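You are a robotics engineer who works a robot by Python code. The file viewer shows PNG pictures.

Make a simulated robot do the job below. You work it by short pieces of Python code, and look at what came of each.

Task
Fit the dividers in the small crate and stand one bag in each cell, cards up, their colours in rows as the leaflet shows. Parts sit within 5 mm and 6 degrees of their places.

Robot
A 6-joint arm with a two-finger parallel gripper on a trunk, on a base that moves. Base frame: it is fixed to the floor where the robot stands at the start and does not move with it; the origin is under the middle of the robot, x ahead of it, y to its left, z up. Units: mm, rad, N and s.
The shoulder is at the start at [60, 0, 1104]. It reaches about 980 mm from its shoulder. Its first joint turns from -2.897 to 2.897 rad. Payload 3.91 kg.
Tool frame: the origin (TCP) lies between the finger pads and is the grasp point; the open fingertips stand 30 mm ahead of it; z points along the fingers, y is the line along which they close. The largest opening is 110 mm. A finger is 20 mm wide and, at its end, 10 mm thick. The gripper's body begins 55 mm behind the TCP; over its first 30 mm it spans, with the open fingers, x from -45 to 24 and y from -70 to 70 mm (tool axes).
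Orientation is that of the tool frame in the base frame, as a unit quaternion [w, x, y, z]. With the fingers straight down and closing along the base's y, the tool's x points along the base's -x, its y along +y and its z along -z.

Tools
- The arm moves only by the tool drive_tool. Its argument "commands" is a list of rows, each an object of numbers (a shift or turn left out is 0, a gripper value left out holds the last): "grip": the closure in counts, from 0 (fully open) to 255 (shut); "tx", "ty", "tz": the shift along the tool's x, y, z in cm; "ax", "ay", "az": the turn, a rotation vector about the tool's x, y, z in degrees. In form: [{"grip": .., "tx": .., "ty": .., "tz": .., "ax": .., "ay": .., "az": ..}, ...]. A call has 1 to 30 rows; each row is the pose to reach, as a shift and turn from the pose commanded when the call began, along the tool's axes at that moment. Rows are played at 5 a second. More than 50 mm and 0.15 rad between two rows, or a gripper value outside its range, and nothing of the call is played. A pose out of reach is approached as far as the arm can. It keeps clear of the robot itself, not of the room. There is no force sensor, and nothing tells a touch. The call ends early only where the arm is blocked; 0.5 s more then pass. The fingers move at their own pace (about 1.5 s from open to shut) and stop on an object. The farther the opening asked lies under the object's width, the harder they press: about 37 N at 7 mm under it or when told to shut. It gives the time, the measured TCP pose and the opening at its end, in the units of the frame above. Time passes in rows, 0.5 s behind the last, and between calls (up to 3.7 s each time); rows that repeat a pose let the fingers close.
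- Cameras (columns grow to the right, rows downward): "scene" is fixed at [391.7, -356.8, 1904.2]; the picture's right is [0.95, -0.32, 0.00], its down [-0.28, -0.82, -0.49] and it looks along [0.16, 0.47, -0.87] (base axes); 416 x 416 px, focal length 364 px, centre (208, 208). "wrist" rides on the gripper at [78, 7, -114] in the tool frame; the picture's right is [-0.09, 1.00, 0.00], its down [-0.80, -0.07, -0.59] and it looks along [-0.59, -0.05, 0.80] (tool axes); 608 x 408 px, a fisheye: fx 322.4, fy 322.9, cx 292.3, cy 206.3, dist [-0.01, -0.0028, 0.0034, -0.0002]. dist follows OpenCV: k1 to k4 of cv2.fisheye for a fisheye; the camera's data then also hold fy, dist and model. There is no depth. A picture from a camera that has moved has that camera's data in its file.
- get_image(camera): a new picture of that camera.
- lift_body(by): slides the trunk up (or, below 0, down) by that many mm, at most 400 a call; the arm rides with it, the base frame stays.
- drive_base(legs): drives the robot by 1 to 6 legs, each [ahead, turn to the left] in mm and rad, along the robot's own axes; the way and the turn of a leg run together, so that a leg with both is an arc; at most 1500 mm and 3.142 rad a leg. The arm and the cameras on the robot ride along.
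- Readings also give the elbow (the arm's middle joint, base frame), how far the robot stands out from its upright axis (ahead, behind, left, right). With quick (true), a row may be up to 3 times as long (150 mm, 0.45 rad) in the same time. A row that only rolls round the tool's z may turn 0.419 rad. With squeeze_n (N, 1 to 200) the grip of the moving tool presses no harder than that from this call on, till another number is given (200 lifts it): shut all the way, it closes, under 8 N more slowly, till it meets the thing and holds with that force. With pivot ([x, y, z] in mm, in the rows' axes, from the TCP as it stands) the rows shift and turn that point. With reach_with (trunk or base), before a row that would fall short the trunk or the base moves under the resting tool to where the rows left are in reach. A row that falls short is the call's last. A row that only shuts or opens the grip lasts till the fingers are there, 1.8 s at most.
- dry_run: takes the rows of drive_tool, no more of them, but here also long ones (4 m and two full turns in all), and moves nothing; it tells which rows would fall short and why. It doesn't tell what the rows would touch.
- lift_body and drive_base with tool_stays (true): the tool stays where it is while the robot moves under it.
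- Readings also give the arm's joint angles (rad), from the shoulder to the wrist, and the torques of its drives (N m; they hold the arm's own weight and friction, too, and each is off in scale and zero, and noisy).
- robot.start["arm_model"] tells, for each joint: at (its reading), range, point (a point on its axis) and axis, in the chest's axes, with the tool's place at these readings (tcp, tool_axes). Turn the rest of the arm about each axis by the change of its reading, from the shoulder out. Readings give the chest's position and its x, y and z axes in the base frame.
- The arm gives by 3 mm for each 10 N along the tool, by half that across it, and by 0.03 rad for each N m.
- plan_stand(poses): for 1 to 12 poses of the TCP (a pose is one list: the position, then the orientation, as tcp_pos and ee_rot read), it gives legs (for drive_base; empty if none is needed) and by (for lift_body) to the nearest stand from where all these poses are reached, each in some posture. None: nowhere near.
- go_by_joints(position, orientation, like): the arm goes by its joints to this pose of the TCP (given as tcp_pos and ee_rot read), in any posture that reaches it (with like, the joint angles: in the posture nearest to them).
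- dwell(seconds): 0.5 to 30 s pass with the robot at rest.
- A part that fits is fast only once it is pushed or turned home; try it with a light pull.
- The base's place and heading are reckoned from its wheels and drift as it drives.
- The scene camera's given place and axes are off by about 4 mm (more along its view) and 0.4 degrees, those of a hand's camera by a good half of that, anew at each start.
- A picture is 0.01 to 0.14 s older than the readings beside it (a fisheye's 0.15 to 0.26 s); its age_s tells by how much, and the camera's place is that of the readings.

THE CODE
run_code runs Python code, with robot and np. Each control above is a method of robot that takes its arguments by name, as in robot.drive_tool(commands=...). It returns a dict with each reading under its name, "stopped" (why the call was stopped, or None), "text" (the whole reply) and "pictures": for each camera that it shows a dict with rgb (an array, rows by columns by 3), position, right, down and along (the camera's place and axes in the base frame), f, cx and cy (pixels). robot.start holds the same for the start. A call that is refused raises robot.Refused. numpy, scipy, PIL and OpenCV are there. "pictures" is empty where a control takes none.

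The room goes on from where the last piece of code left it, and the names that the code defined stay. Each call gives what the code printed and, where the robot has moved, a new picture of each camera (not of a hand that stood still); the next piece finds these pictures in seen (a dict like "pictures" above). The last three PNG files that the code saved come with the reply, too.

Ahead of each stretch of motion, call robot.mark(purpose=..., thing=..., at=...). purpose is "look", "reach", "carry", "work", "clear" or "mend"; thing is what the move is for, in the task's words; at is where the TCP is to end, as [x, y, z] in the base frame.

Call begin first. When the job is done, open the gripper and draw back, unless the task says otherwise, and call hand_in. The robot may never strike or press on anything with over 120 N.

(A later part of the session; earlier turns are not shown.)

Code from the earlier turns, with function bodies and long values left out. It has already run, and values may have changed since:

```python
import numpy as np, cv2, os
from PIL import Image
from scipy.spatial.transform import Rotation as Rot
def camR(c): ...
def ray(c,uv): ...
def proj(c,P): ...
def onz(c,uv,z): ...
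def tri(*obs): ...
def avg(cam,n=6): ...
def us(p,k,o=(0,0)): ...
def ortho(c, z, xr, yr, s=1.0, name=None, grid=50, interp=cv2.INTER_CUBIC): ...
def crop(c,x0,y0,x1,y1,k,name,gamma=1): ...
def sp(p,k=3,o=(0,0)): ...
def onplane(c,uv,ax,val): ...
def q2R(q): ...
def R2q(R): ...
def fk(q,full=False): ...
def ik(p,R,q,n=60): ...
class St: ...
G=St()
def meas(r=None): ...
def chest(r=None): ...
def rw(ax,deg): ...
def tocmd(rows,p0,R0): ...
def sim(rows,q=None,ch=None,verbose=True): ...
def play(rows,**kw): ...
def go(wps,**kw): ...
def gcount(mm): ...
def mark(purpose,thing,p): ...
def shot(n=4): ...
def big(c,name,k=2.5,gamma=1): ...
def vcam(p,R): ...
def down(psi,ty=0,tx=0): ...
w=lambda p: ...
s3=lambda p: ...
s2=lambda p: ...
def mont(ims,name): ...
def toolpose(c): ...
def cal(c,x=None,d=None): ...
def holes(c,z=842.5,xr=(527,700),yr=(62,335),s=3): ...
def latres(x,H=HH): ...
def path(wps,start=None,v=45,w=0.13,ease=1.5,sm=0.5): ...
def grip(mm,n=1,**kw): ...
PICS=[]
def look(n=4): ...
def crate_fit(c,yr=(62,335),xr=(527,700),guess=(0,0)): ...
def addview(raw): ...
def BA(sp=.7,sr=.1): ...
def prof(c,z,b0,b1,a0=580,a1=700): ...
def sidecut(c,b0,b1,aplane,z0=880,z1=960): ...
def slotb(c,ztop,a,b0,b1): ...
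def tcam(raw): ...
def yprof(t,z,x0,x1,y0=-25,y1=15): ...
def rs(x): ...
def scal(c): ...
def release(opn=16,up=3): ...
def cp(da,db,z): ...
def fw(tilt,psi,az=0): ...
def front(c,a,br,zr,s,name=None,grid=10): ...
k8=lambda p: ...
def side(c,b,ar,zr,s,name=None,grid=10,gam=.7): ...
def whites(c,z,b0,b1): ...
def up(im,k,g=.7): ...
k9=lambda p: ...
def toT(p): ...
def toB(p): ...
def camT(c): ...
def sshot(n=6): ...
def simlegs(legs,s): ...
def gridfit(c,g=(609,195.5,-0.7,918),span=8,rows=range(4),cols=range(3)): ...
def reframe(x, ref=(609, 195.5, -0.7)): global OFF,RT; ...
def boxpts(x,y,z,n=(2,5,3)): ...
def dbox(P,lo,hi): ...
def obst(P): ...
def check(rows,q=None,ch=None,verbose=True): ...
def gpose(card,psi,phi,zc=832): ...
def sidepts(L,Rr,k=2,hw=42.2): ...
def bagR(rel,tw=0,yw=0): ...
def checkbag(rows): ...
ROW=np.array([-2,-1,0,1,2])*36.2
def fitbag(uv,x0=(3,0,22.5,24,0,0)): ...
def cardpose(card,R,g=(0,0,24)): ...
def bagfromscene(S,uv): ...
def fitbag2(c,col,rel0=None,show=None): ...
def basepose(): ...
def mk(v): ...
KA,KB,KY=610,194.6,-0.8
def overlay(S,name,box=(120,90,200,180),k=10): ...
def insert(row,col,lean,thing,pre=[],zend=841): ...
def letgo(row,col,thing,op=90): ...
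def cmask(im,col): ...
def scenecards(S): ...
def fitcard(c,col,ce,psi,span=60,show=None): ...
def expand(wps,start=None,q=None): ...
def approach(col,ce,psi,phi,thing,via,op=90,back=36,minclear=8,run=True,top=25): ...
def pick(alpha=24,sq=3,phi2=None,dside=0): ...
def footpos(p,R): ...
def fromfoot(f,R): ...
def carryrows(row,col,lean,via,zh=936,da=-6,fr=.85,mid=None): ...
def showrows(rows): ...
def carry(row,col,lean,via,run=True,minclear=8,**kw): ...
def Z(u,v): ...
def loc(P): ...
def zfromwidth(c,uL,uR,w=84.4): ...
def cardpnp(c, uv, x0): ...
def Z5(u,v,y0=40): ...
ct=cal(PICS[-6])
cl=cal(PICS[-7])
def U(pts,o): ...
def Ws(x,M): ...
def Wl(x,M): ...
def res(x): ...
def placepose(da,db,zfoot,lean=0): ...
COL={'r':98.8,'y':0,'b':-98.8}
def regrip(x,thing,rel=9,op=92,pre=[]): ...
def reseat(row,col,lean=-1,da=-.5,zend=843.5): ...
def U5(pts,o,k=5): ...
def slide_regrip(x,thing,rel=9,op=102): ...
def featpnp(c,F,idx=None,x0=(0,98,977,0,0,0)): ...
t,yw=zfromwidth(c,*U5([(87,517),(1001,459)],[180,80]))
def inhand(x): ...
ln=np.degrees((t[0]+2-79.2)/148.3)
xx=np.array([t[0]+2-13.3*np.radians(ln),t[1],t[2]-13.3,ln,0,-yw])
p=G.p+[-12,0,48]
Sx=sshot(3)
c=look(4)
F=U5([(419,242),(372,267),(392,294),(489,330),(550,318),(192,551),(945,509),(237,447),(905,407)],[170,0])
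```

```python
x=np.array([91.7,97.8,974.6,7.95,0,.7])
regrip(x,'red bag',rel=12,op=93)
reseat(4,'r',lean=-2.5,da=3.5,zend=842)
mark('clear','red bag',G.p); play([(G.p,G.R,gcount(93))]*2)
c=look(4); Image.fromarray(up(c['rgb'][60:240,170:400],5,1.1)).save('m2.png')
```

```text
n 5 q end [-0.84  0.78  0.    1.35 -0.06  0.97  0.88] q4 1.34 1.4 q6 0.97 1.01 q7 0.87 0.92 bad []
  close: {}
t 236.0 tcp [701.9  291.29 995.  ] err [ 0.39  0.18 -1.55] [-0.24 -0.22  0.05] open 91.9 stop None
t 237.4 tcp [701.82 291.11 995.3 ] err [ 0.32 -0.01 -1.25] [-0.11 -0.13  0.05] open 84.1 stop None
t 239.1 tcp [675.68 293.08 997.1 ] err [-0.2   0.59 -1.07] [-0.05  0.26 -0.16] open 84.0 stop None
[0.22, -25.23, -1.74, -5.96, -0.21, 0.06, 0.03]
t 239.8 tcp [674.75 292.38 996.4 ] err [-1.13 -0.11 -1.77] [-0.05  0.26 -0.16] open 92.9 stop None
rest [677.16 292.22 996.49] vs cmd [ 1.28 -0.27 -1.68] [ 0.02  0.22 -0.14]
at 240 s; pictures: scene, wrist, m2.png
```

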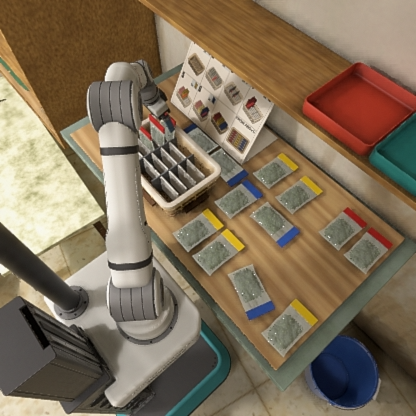

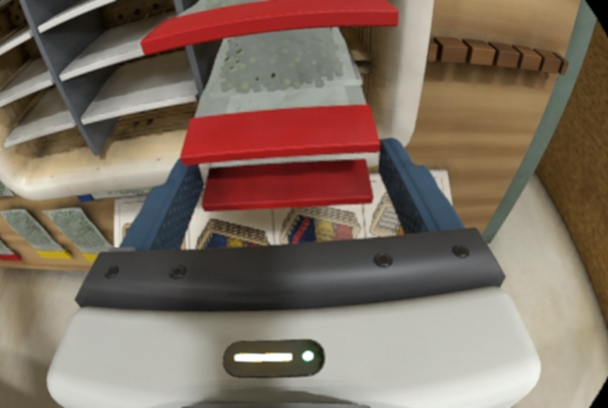

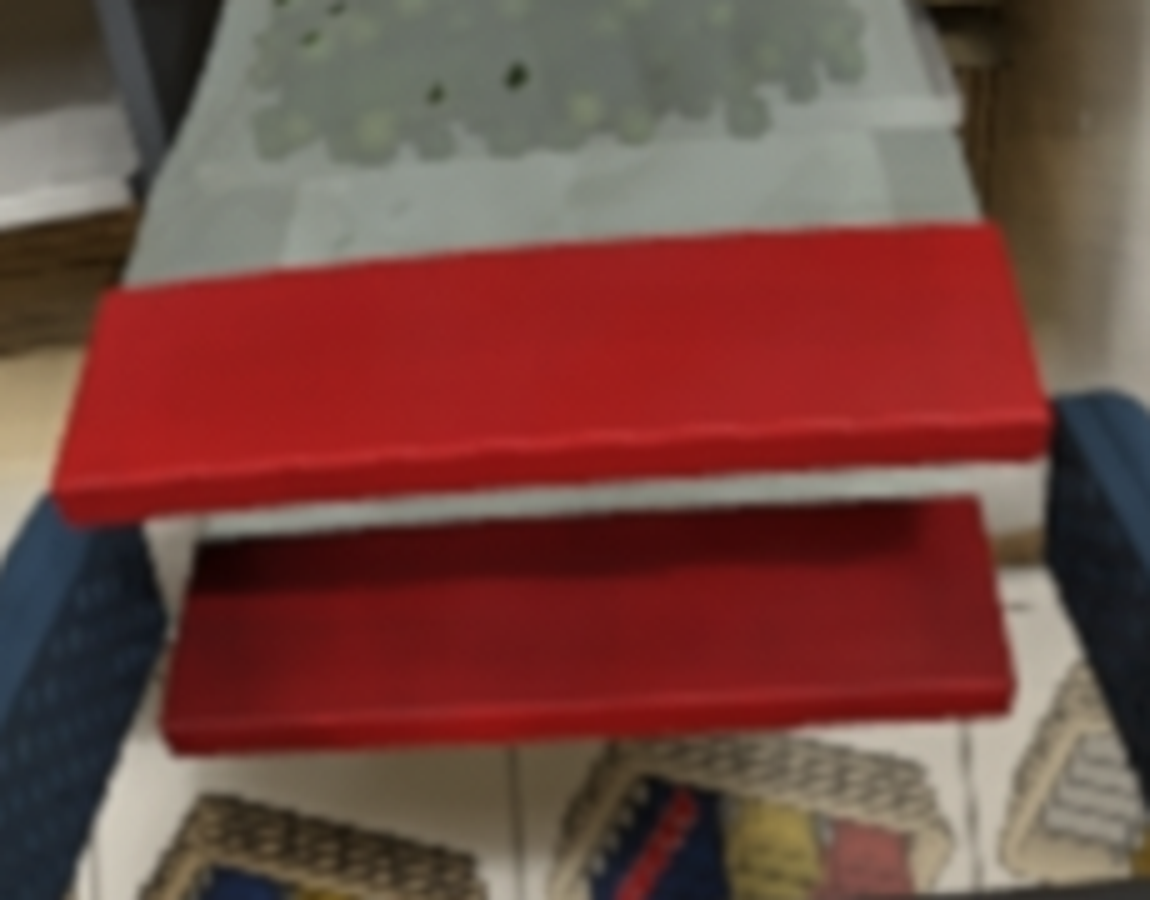

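```python
c_old=c
c=look(4); Image.fromarray(up(c['rgb'][60:240,170:400],5,1.1)).save('m2.png')
print('R1 (last pic)'); cardpnp(c_old,U5([(161,727),(1018,678),(196,546),(976,495)],[170,60]),[80,98,977,0,0,0])
F=U5([(309,39),(436,94),(517,75),(50,496),(1053,408),(104,294),(997,222)],[170,60]); featpnp(c_old,F,[2,3,4,5,6,7,8],(45,98,977,0,0,0))
Sx=sshot(3); Image.fromarray(up(Sx['rgb'][90:180,120:200],10,.9)).save('o.png')
```

```text
rest [677.16 292.22 996.49] vs cmd [ 1.28 -0.27 -1.68] [ 0.02  0.22 -0.14]
R1 (last pic)
card da,db,z,lean,roll,yaw [ 80.2  96.6 974.7  -1.    0.4  -1.2] res 0.65 mid [ 81.2  97.  914.7] foot [ 82.5  97.5 839.7]
[ 46.4  96.3 975.    4.1   1.3   0.4] 1.06 foot [ 36.8  99.2 840.3]
at 240 s; pictures: m2.png, o.png
```

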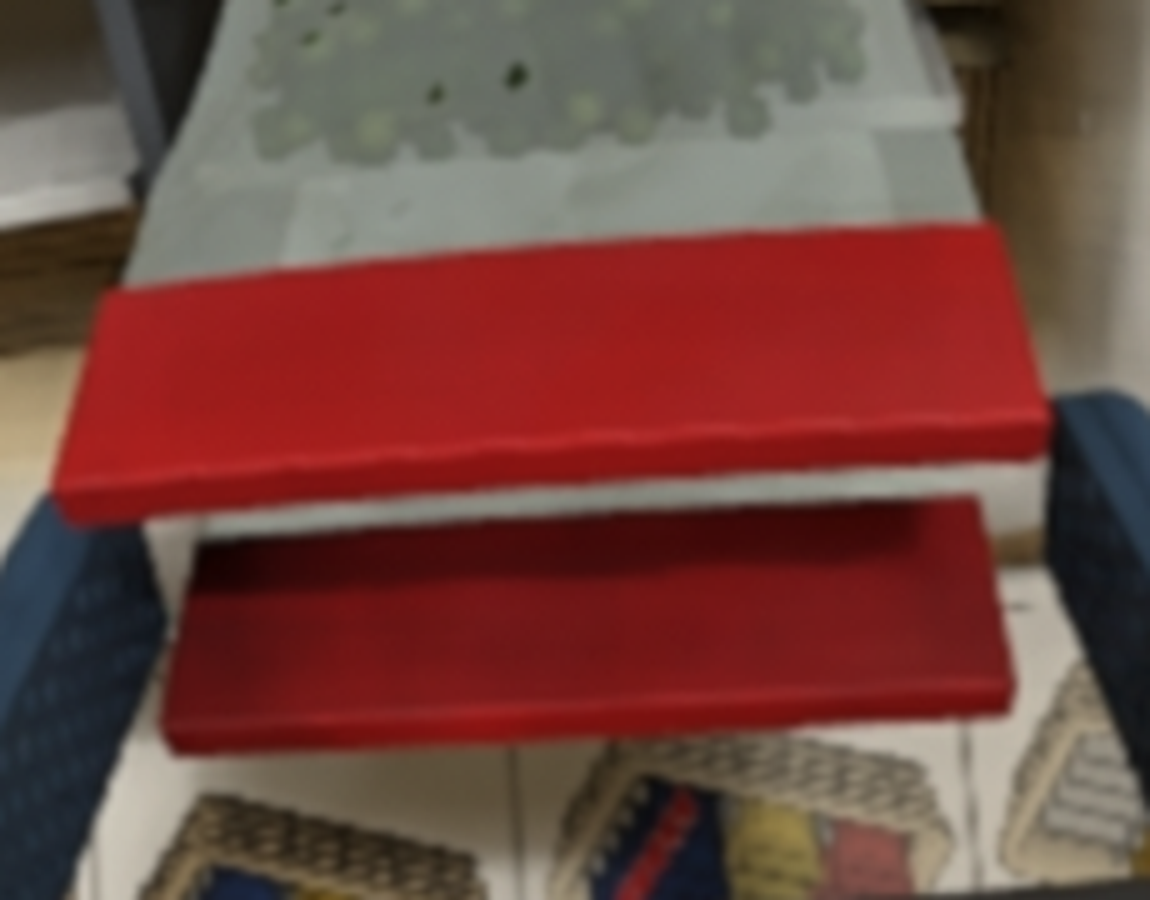

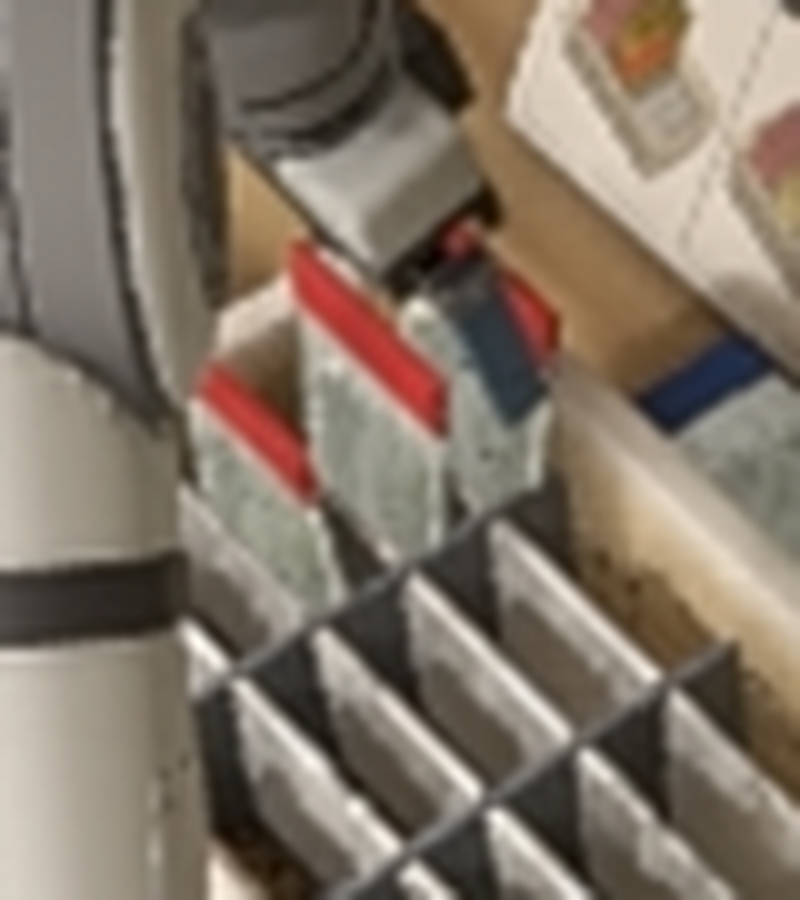

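```python
def slide_regrip(x,thing,rel=9,op=102):
    Rb=rw('z',KY+x[5])@rw('y',x[3])@down(180); G.bag=(np.array([0,0,22.]),bagR(rel,0,0))
    R=Rb@G.bag[1].T; p=cp(*x[:3])-R@G.bag[0]; s=np.sign(p[0]-G.p[0])
    rows=path([dict(p=G.p+[2*s,0,0],g=gcount(op),n=1),dict(p=p-[3*s,0,0],R=R,v=15),dict(p=p,g=gcount(94),v=5)]); Qs,bad,best=check(rows); assert not bad
    mark('mend',thing,p); play(rows); r=grip(0,squeeze_n=10); assert 80<r['opening']<87
slide_regrip(np.array([45.2,96.7,975.2,4.2,0,0]),'red bag',rel=10,op=99)
reseat(3,'r',lean=-4,da=2.8,zend=841.5)
c=look(4); ch2=c; Image.fromarray(up(c['rgb'][60:240,170:400],5,1.1)).save('m1.png')
mark('clear','red bag',G.p); play([(G.p,G.R,gcount(93))]*3)
c=look(4); Image.fromarray(up(c['rgb'][60:240,170:400],5,1.1)).save('m2.png')
```

```text
n 4 q end [-0.91  0.7   0.    1.5  -0.1   0.89  0.98] q4 1.5 1.52 q6 0.8 0.89 q7 0.98 1.12 bad []
  close: {}
t 241.4 tcp [653.5  290.44 996.4 ] err [-0.82 -0.25 -0.69] [ 0.23  0.04 -0.27] open 95.6 stop None
t 243.0 tcp [654.15 290.72 996.7 ] err [-0.17  0.03 -0.39] [ 0.23  0.04 -0.27] open 84.1 stop None
t 244.5 tcp [635.68 294.9  996.6 ] err [ 0.04  1.85 -0.92] [-0.01  0.1  -0.04] open 84.0 stop None
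[0.17, -24.26, -1.62, -6.29, -0.38, -0.06, -0.05]
rest [637.28 292.18 998.06] vs cmd [ 1.64 -0.87  0.54] [0.15 0.01 0.03]
t 245.4 tcp [635.81 294.95 996.4 ] err [ 0.17  1.9  -1.12] [-0.01  0.1  -0.04] open 93.1 stop None
rest [637.4  292.23 997.75] vs cmd [ 1.76 -0.82  0.23] [0.14 0.01 0.03]
at 245 s; pictures: scene, wrist, m1.png, m2.png
```

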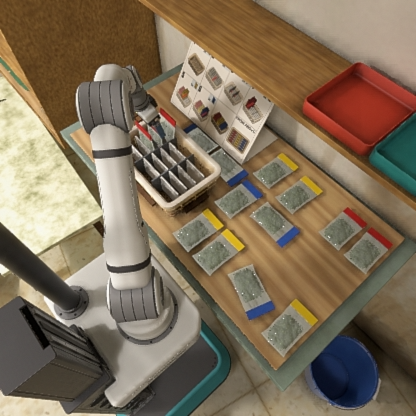

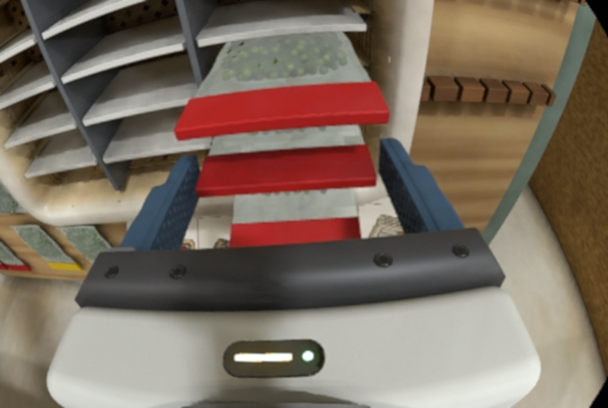

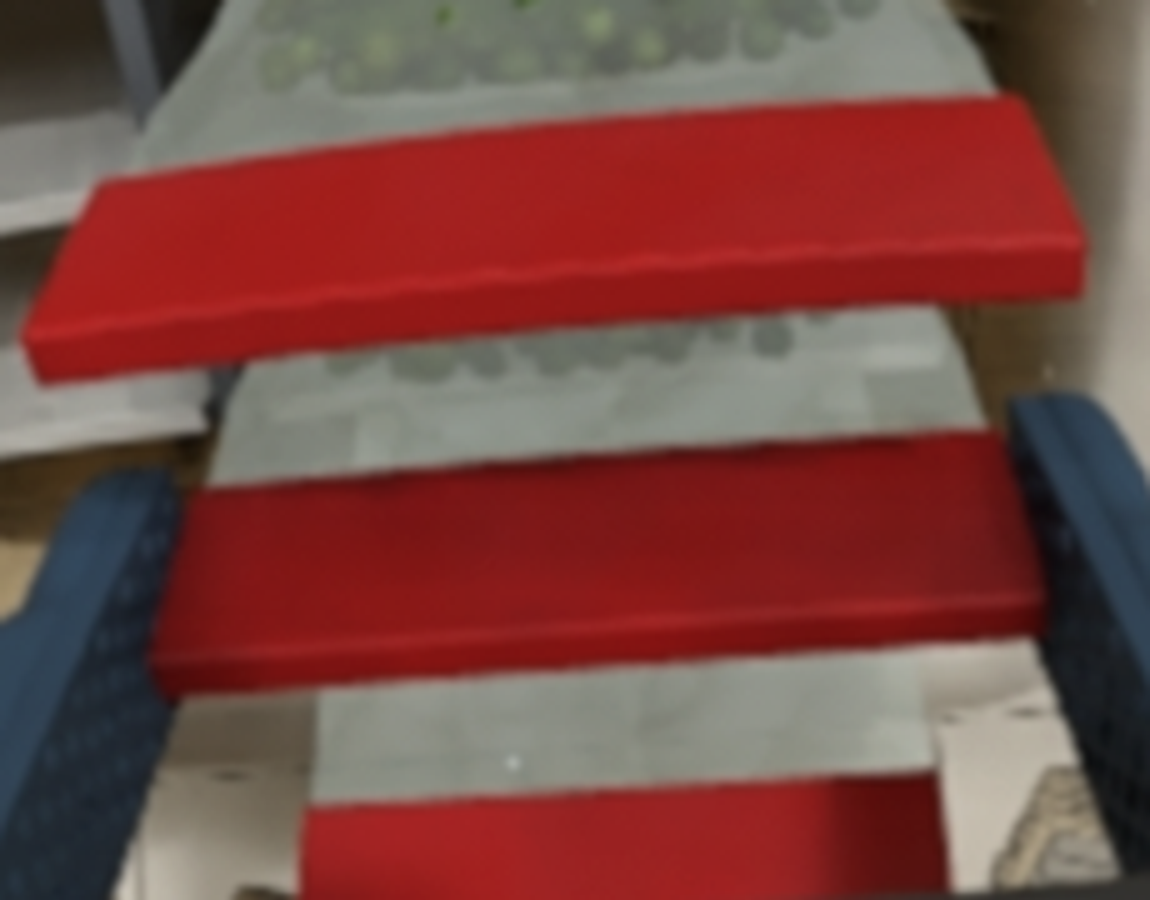

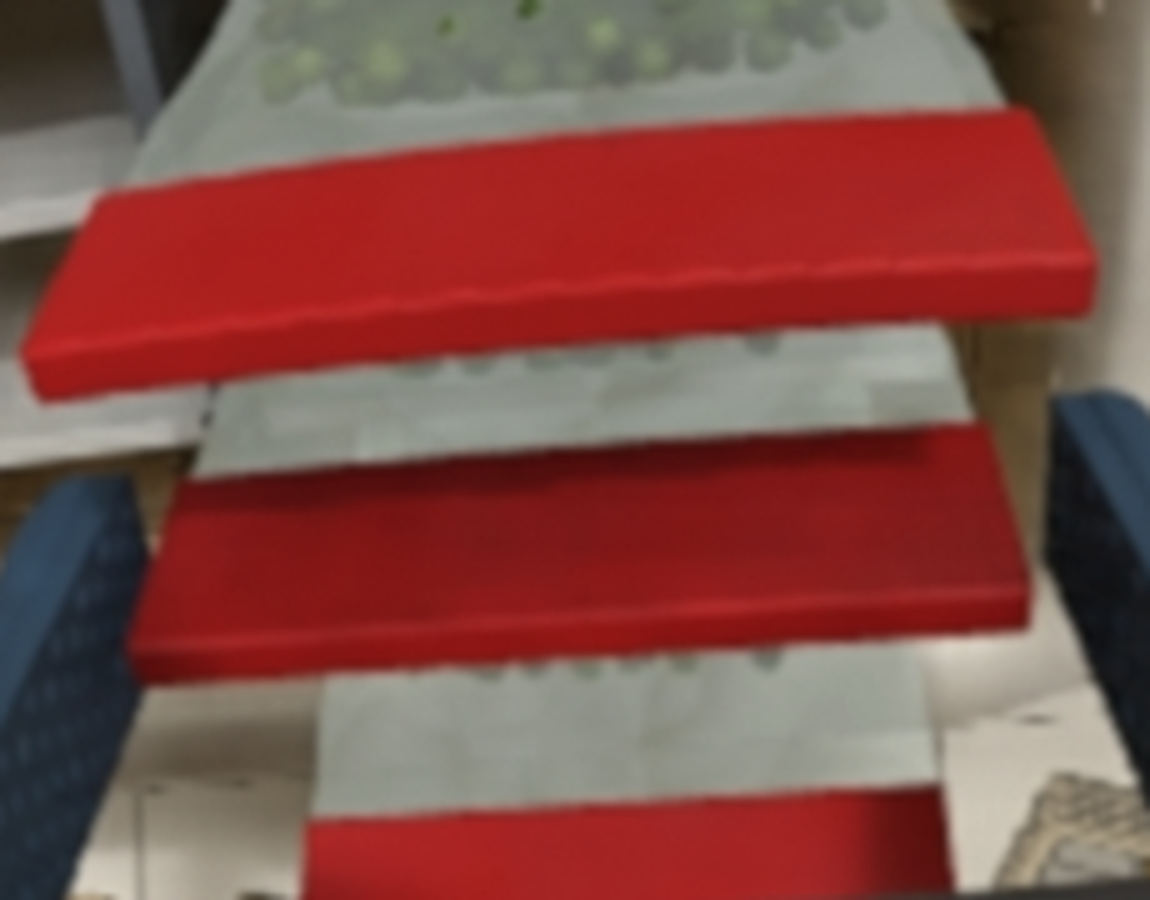

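```python
c=look(4)
print('R2'); cardpnp(c,U5([(127,656),(1033,587),(182,484),(988,424)],[170,60]),[30,98,977,0,0,0])
print('R3'); featpnp(c,U5([(447,25),(528,8),(19,360),(1100,258),(100,197),(1030,108)],[170,60]),[3,4,5,6,7,8])
print('R1 lower edge',zfromwidth(c,*U5([(308,822),(942,786)],[170,60])))
for u in U5([(308,822),(942,786)],[170,60]): print(loc(onz(c,u,961.5)))
Sx=sshot(3); Image.fromarray(up(Sx['rgb'][90:180,120:200],10,.9)).save('o.png')
Image.fromarray(up(c['rgb'][0:180,170:400],5,1.1)).save('m2.png')
```

```text
rest [637.4  292.23 997.75] vs cmd [ 1.76 -0.82  0.23] [0.14 0.01 0.03]
R2
card da,db,z,lean,roll,yaw [ 29.7  96.3 976.3  -5.2   1.6   0.8] res 0.45 mid [ 35.   98.1 916.6] foot [ 41.8 100.3 841.9]
R3
[ -6.4  97.9 976.6  -3.2   1.5   1. ] 0.56 foot [  1.  101.6 841.9]
R1 lower edge (array([ 90.7,  96.7, 961.8]), np.float64(2.5))
[ 89.9  54.4 961.5]
[ 92.3 139.  961.5]
at 245 s; pictures: o.png, m2.png
```

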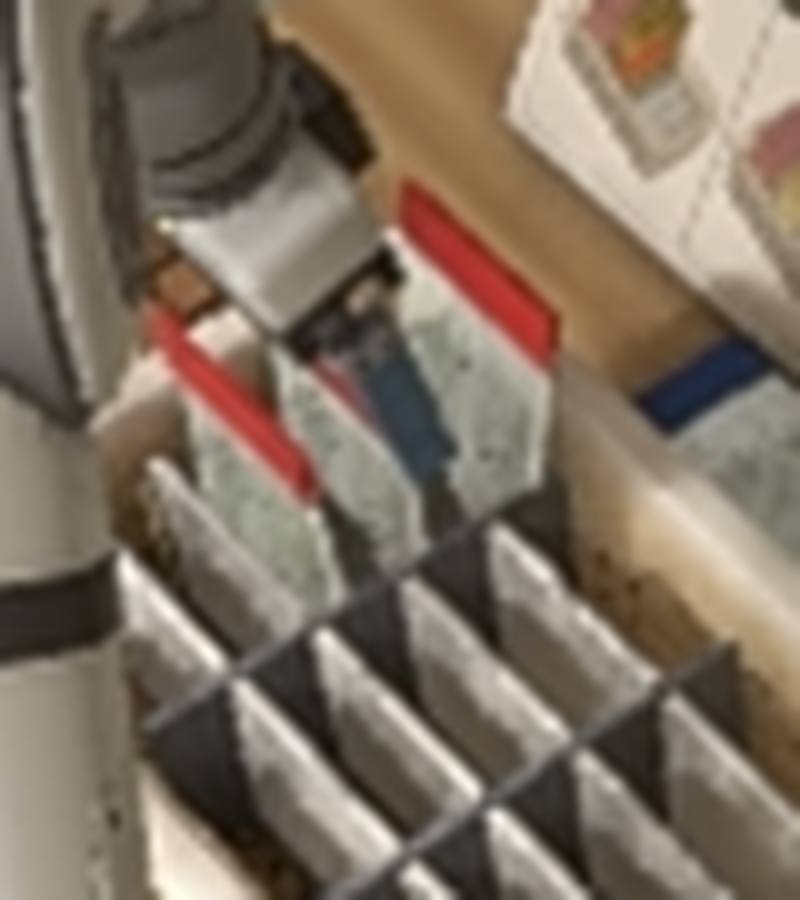

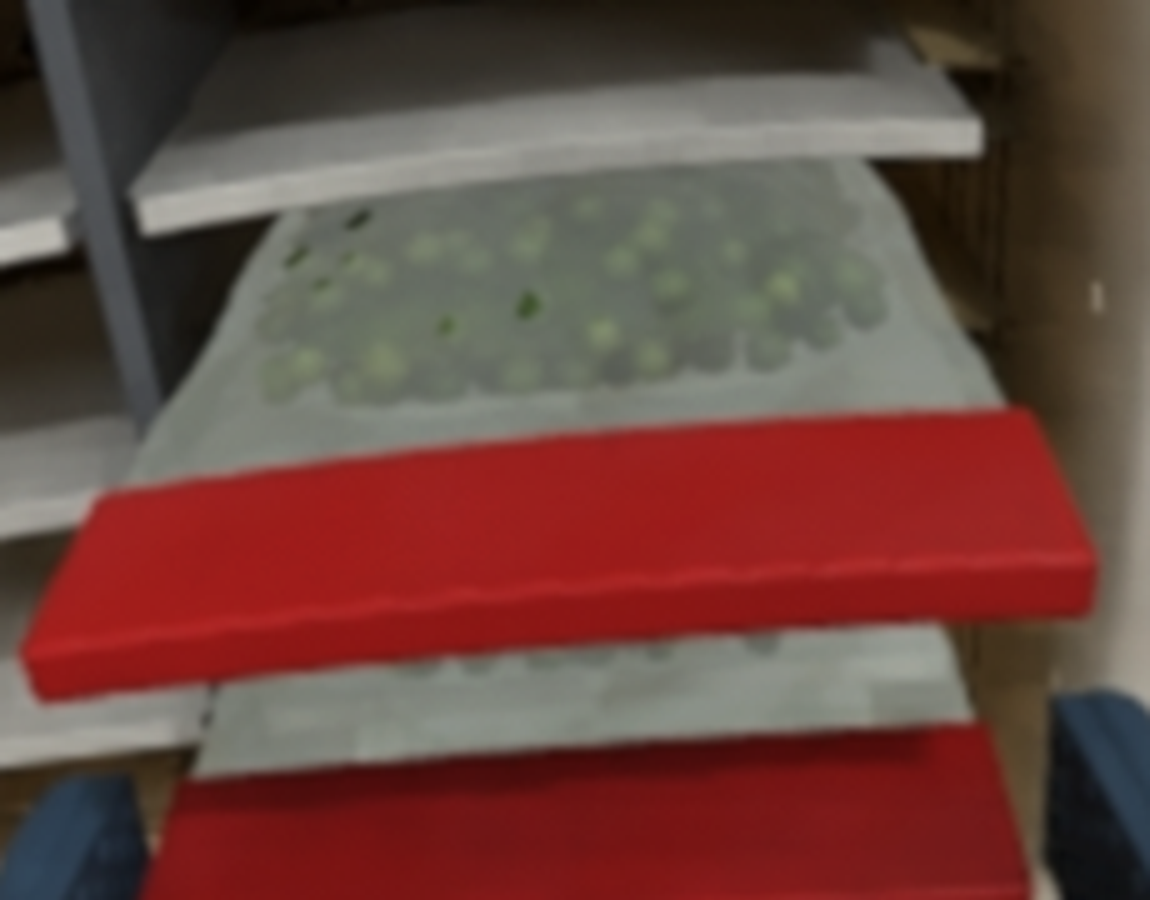

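```python
slide_regrip(np.array([93,97,974.3,8.5,0,-1.2]),'red bag',rel=10,op=99)
c=look(4); Image.fromarray(up(c['rgb'][40:220,170:400],5,1.1)).save('m2.png')
```

```text
n 7 q end [-0.83  0.79  0.    1.31 -0.02  1.02  0.87] q4 1.31 1.61 q6 0.77 1.02 q7 0.87 1.18 bad []
  close: {}
t 247.6 tcp [703.05 290.94 993.8 ] err [-0.72  0.63 -2.49] [-0.33 -0.29 -0.05] open 96.1 stop None
t 248.8 tcp [703.94 291.55 994.3 ] err [ 0.17  1.24 -1.99] [-0.5  -0.02 -0.16] open 84.1 stop None
rest [703.52 289.73 995.09] vs cmd [-0.25 -0.59 -1.2 ] [-0.35 -0.11 -0.24]
at 249 s; pictures: scene, wrist, m2.png
```

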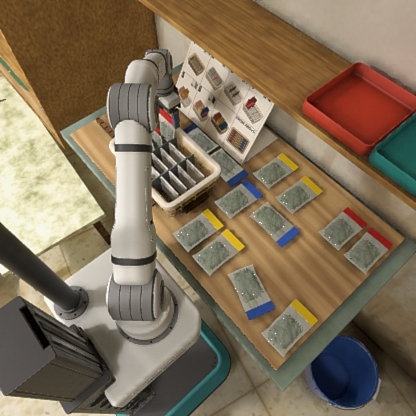

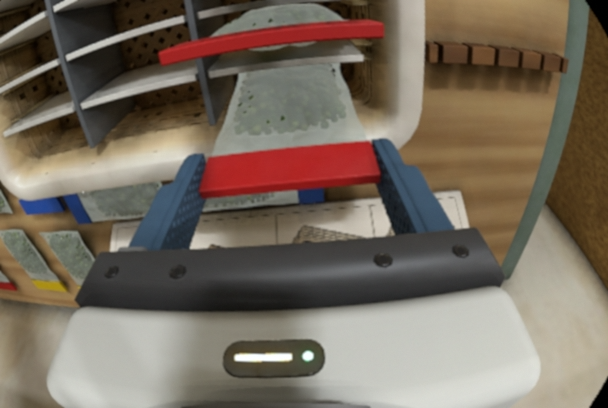

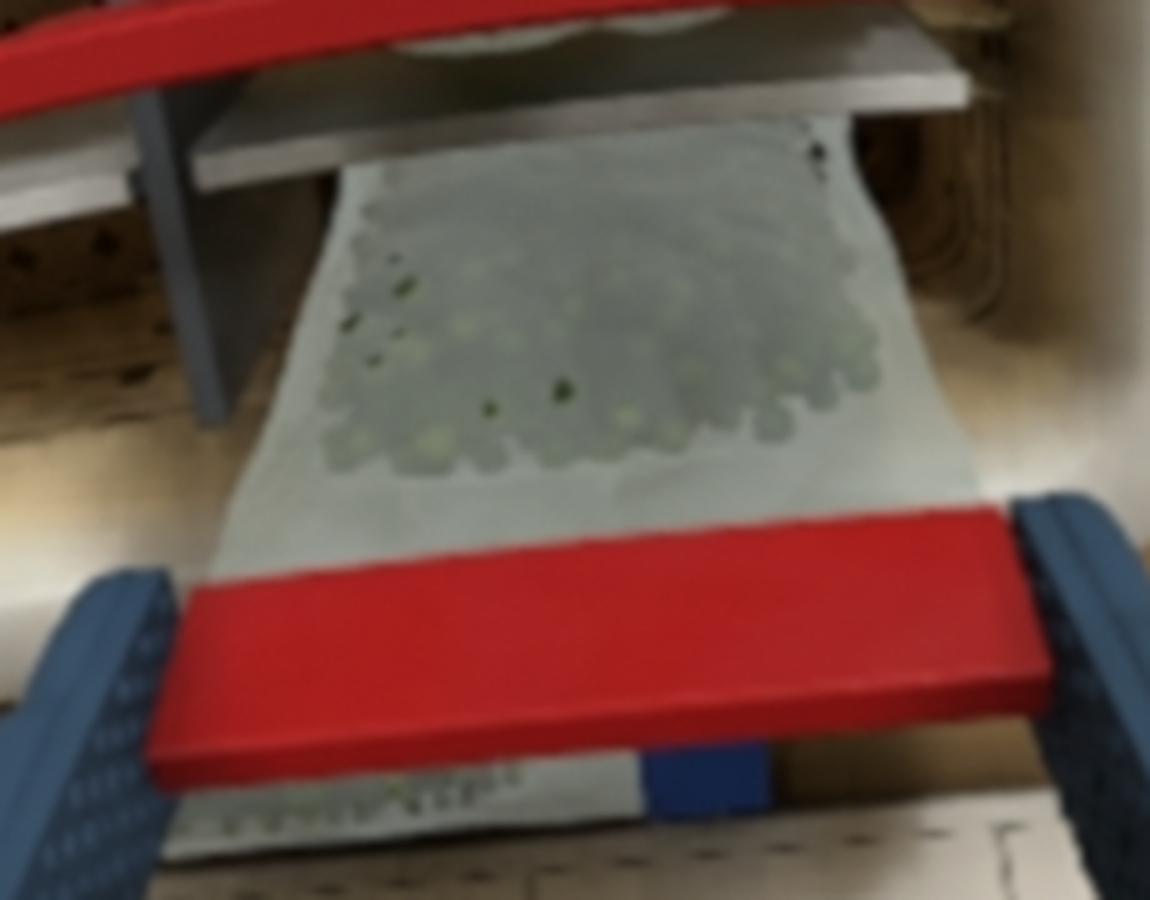

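```python
F=U5([(405,287),(350,323),(375,361),(491,409),(563,390),(146,760),(1053,668),(192,590),(998,506)],[170,40])
xx=featpnp(c,F,None,(90,98,977,0,0,0)); inhand(xx)
xb=fitbag3(c,'r',rel0=10,show='bag.png')
for u in U5([(191,157),(966,73),(199,189),(968,104)],[170,40]): print('div',loc(onz(c,u,919)))
Image.fromarray(up(ct['rgb'][20:150,210:380],6,1.2)).save('m1.png')
```

```text
[ 90.5  96.2 973.3   7.8   1.1   0.9] 0.96 foot [ 72.2  98.4 839.6]
in hand [ 2.33 -0.19 21.71] [-1.28  9.4  -2.3 ]
bag [ 1.44  0.14 22.35 12.44 -1.49 -0.49] -3.43
div [ 49.6  52.6 919. ]
div [ 50.2 144.3 919. ]
div [ 53.8  52.7 919. ]
div [ 54.  144.4 919. ]
at 249 s; pictures: bag.png, m1.png
```

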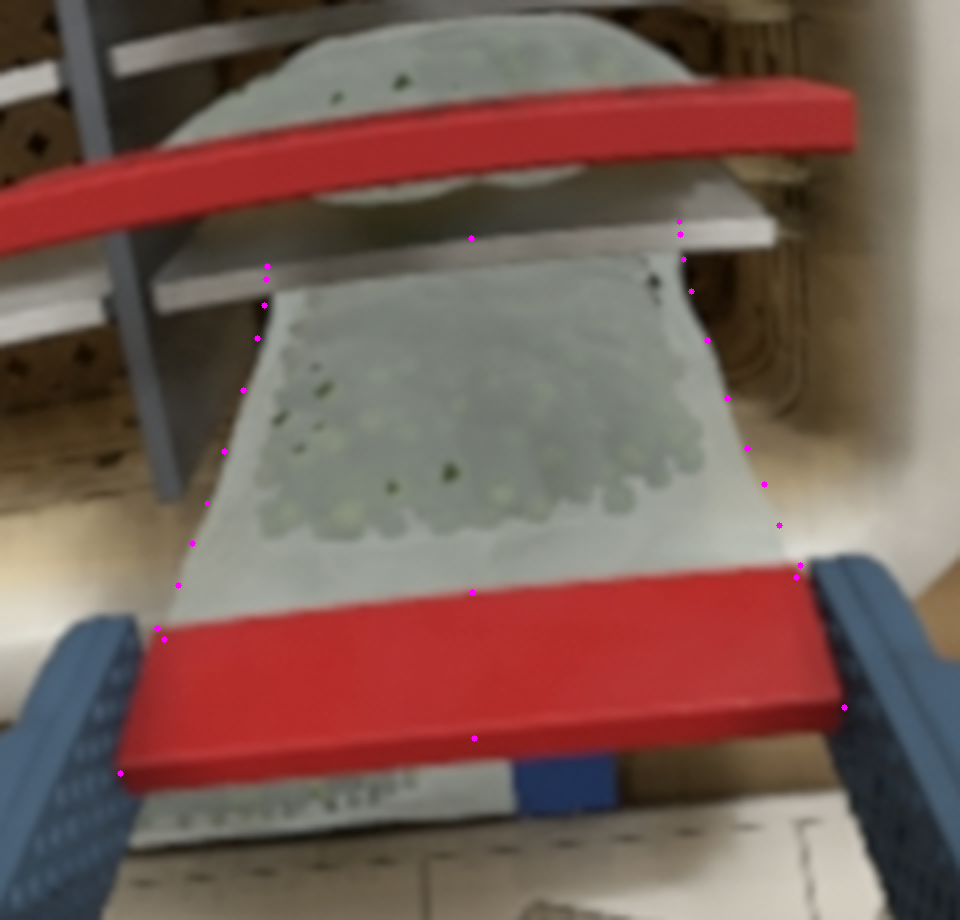

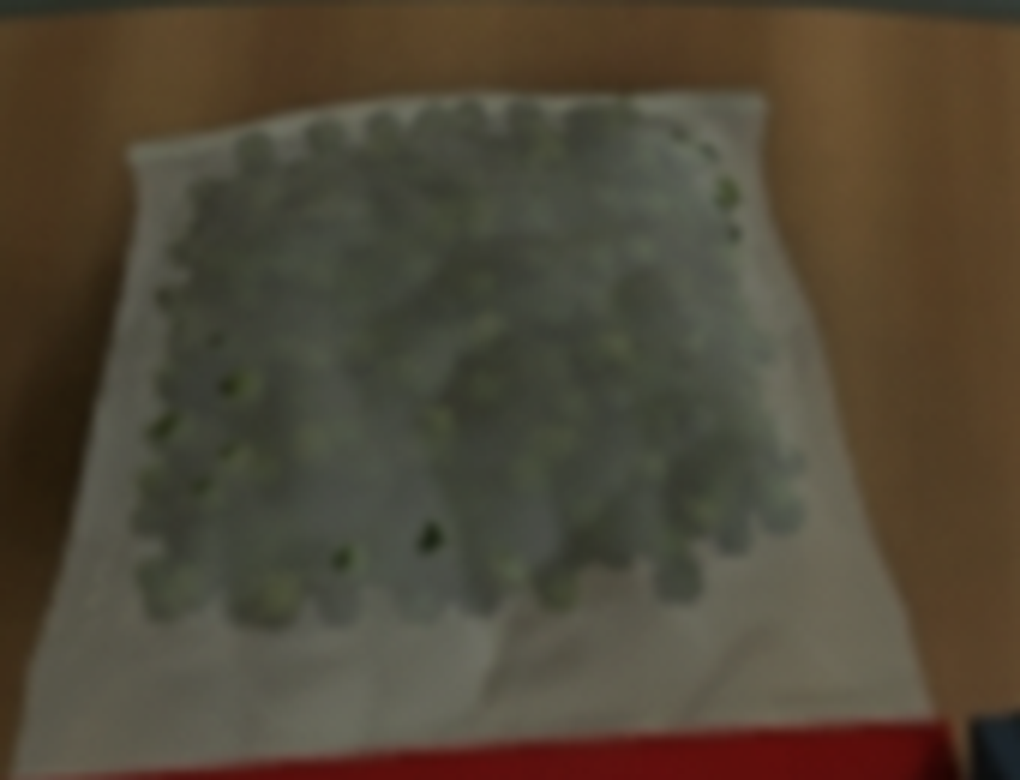

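```python
xx[4]=0.2; inhand(xx); cprev=c
reseat(4,'r',lean=-4.5,da=3.7,zend=841.5)
c=look(4); Image.fromarray(up(c['rgb'][40:220,170:400],5,1.1)).save('m2.png')
```

```text
in hand [ 2.33 -0.19 21.71] [-0.42  9.38 -2.37]
t 250.5 tcp [674.21 293.45 996.8 ] err [ 0.26  0.61 -0.92] [-0.48  0.25  0.19] open 84.1 stop None
[0.38, -24.56, -1.45, -6.66, -0.24, -0.02, -0.03]
rest [674.84 291.8  996.83] vs cmd [ 0.89 -1.03 -0.89] [-0.37  0.19  0.14]
at 251 s; pictures: scene, wrist, m2.png
```

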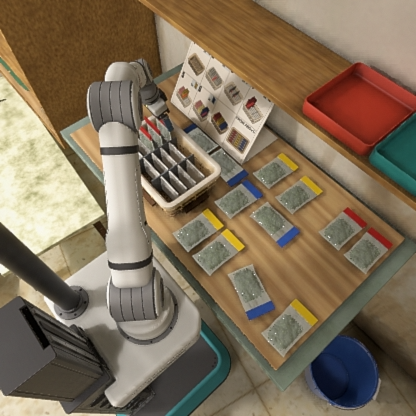

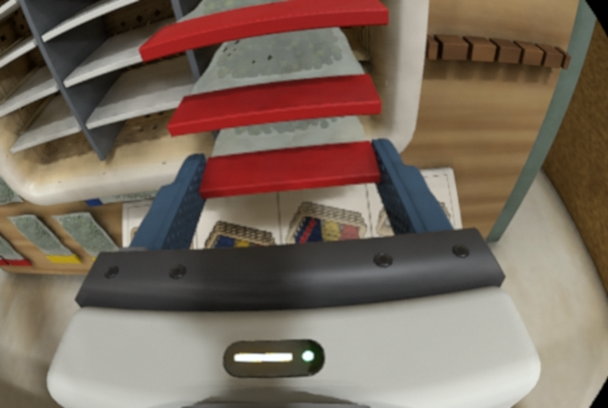

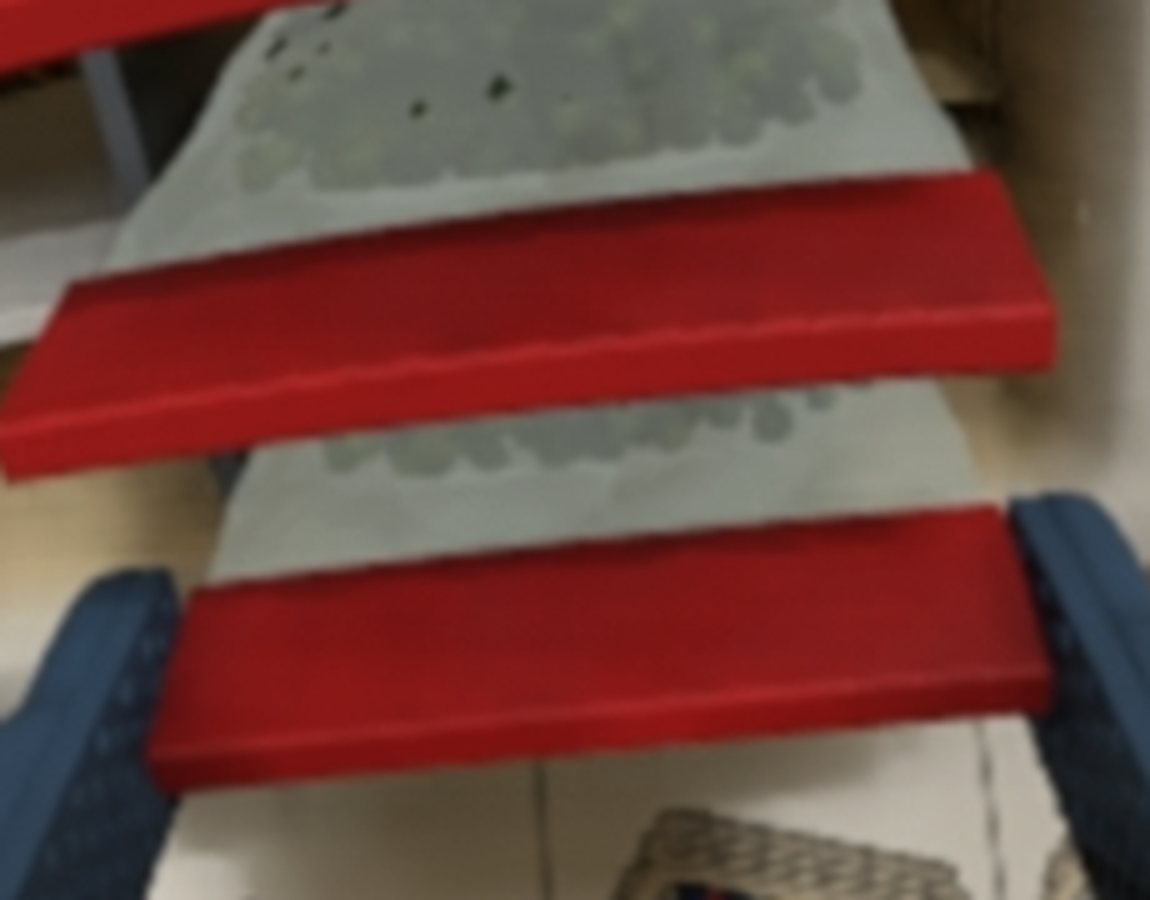

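```python
F=U5([(277,46),(297,74),(419,108),(499,88),(-3,431),(1058,304),(72,285),(996,171)],[170,40]); print('R2'); featpnp(c,F,[1,2,3,4,5,6,7,8],(30,98,977,0,0,0))
mark('clear','red bag',G.p+[-10,0,45]); play([(G.p,G.R,gcount(93))]*3)
c=look(4); Image.fromarray(up(c['rgb'][40:220,170:400],5,1.1)).save('m2.png')
Sx=sshot(3); Image.fromarray(up(Sx['rgb'][90:180,120:200],10,.9)).save('o.png')
```

```text
R2
[ 29.   96.5 973.   -3.6   0.7  -0.1] 1.31 foot [ 37.5  98.1 838.3]
t 251.5 tcp [673.97 293.12 996.5 ] err [ 0.02  0.28 -1.22] [ 0.02 -0.21  0.14] open 93.3 stop None
rest [675.21 290.93 996.3 ] vs cmd [ 1.26 -1.9  -1.42] [ 0.05 -0.12  0.03]
at 252 s; pictures: scene, wrist, m2.png, o.png
```

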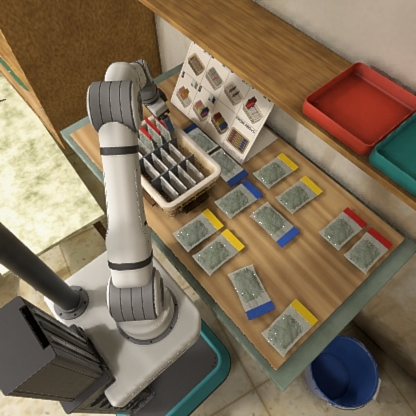

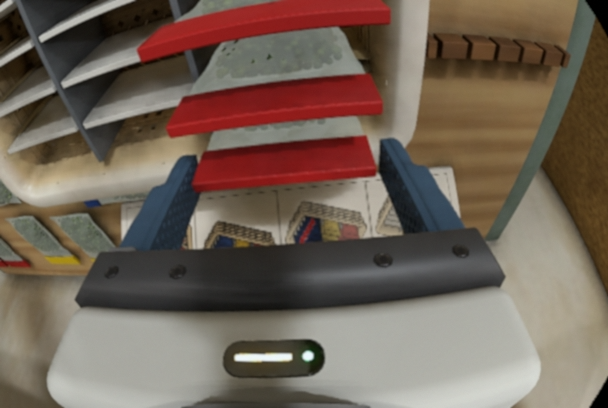

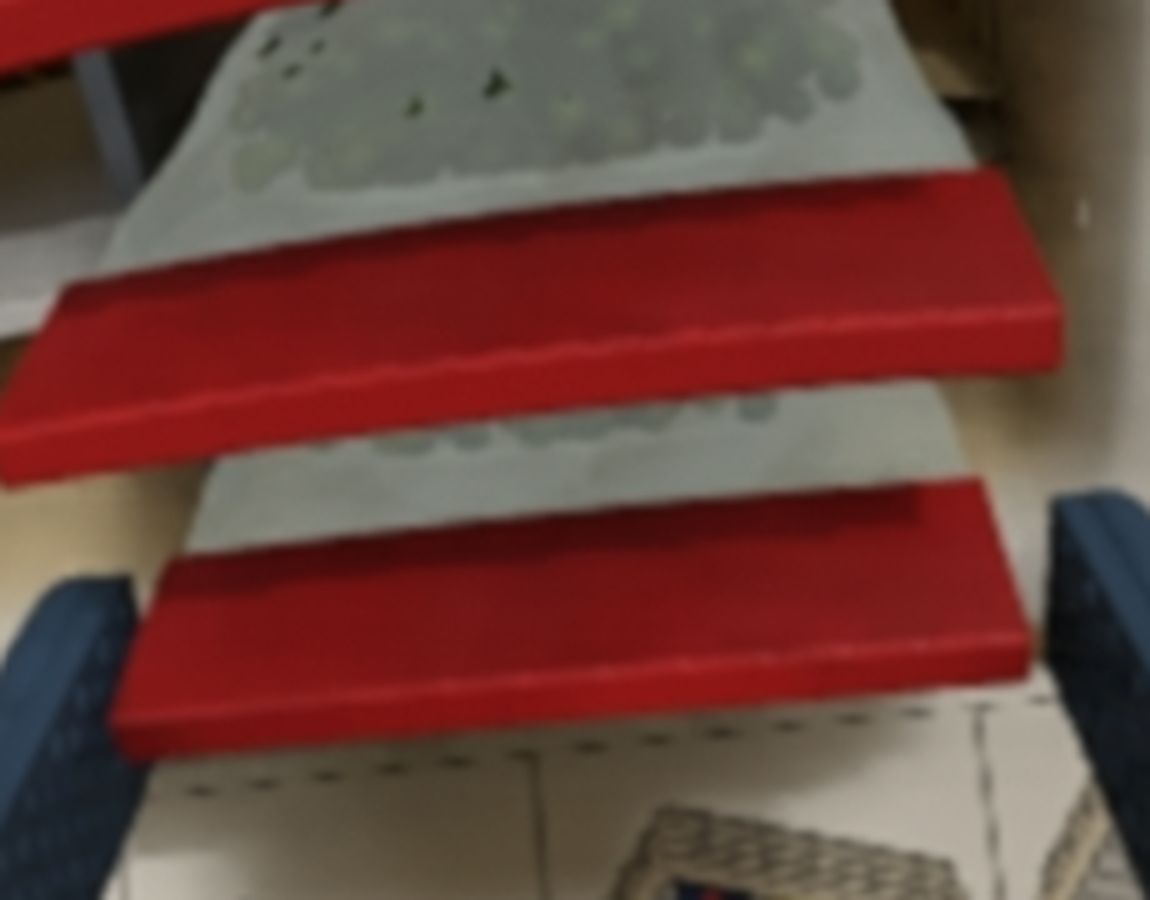

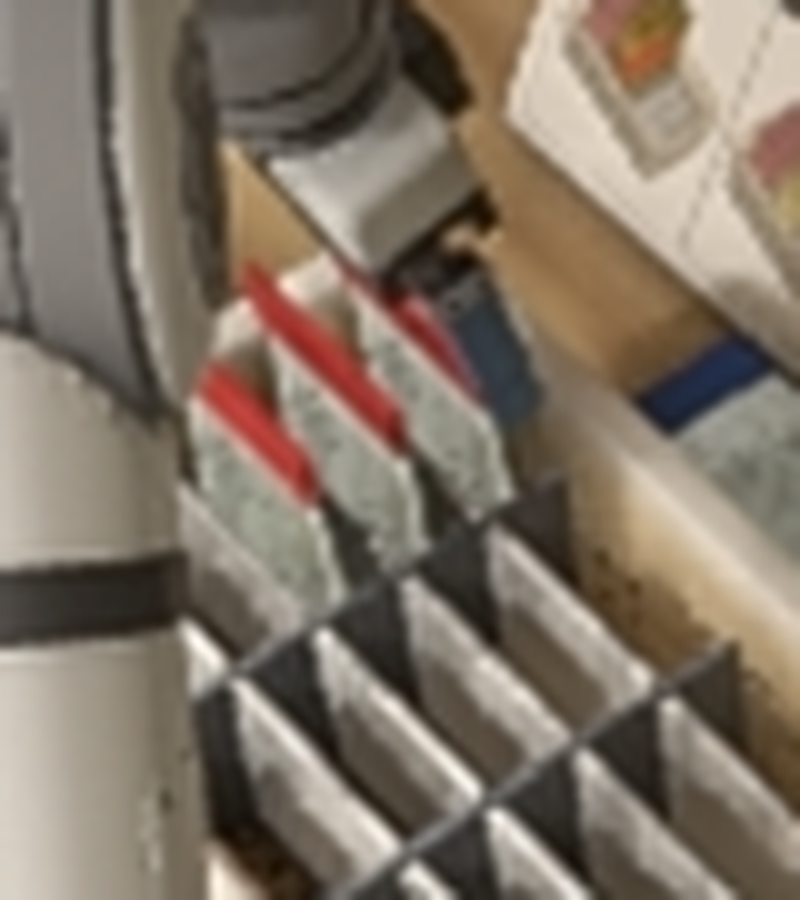

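```python
print('held'); cardpnp(c,U5([(146,760),(1053,668),(192,590),(998,506)],[170,40]),[66,98,977,0,0,0])
print('free'); cardpnp(c,U5([(108,724),(1034,634),(170,559),(982,477)],[170,40]),[66,98,977,0,0,0])
print(loc(G.p+G.R@G.bag[0]), loc(footpos(G.p,G.R)))
```

```text
held
card da,db,z,lean,roll,yaw [ 67.   97.  974.6  -5.2  -0.1  -0.8] res 0.36 mid [ 72.4  96.8 914.8] foot [ 79.2  96.5 840.2]
free
card da,db,z,lean,roll,yaw [ 62.5  95.  974.5  -6.5   1.2  -0.2] res 0.38 mid [ 69.3  96.2 914.9] foot [ 77.8  97.7 840.4]
[ 65.5  98.8 976.1] [ 76.1  98.8 841.5]
at 252 s; pictures: none, as the robot has not moved
```

```python
chv=cal(PICS[[i for i,k in enumerate(PICS) if np.allclose(toolpose(k)[0],[605,294,1096],atol=2)][0]])
Image.fromarray(up(chv['rgb'][30:205,200:390],6,1.1)).save('m1.png')
Image.fromarray(up(ct['rgb'][25:205,195:390],6,.9)).save('m2.png')
Image.fromarray(up(cl['rgb'][0:220,10:210],5,.8)).save('m3.png')
```

```text
at 252 s; pictures: m1.png, m2.png, m3.png
```

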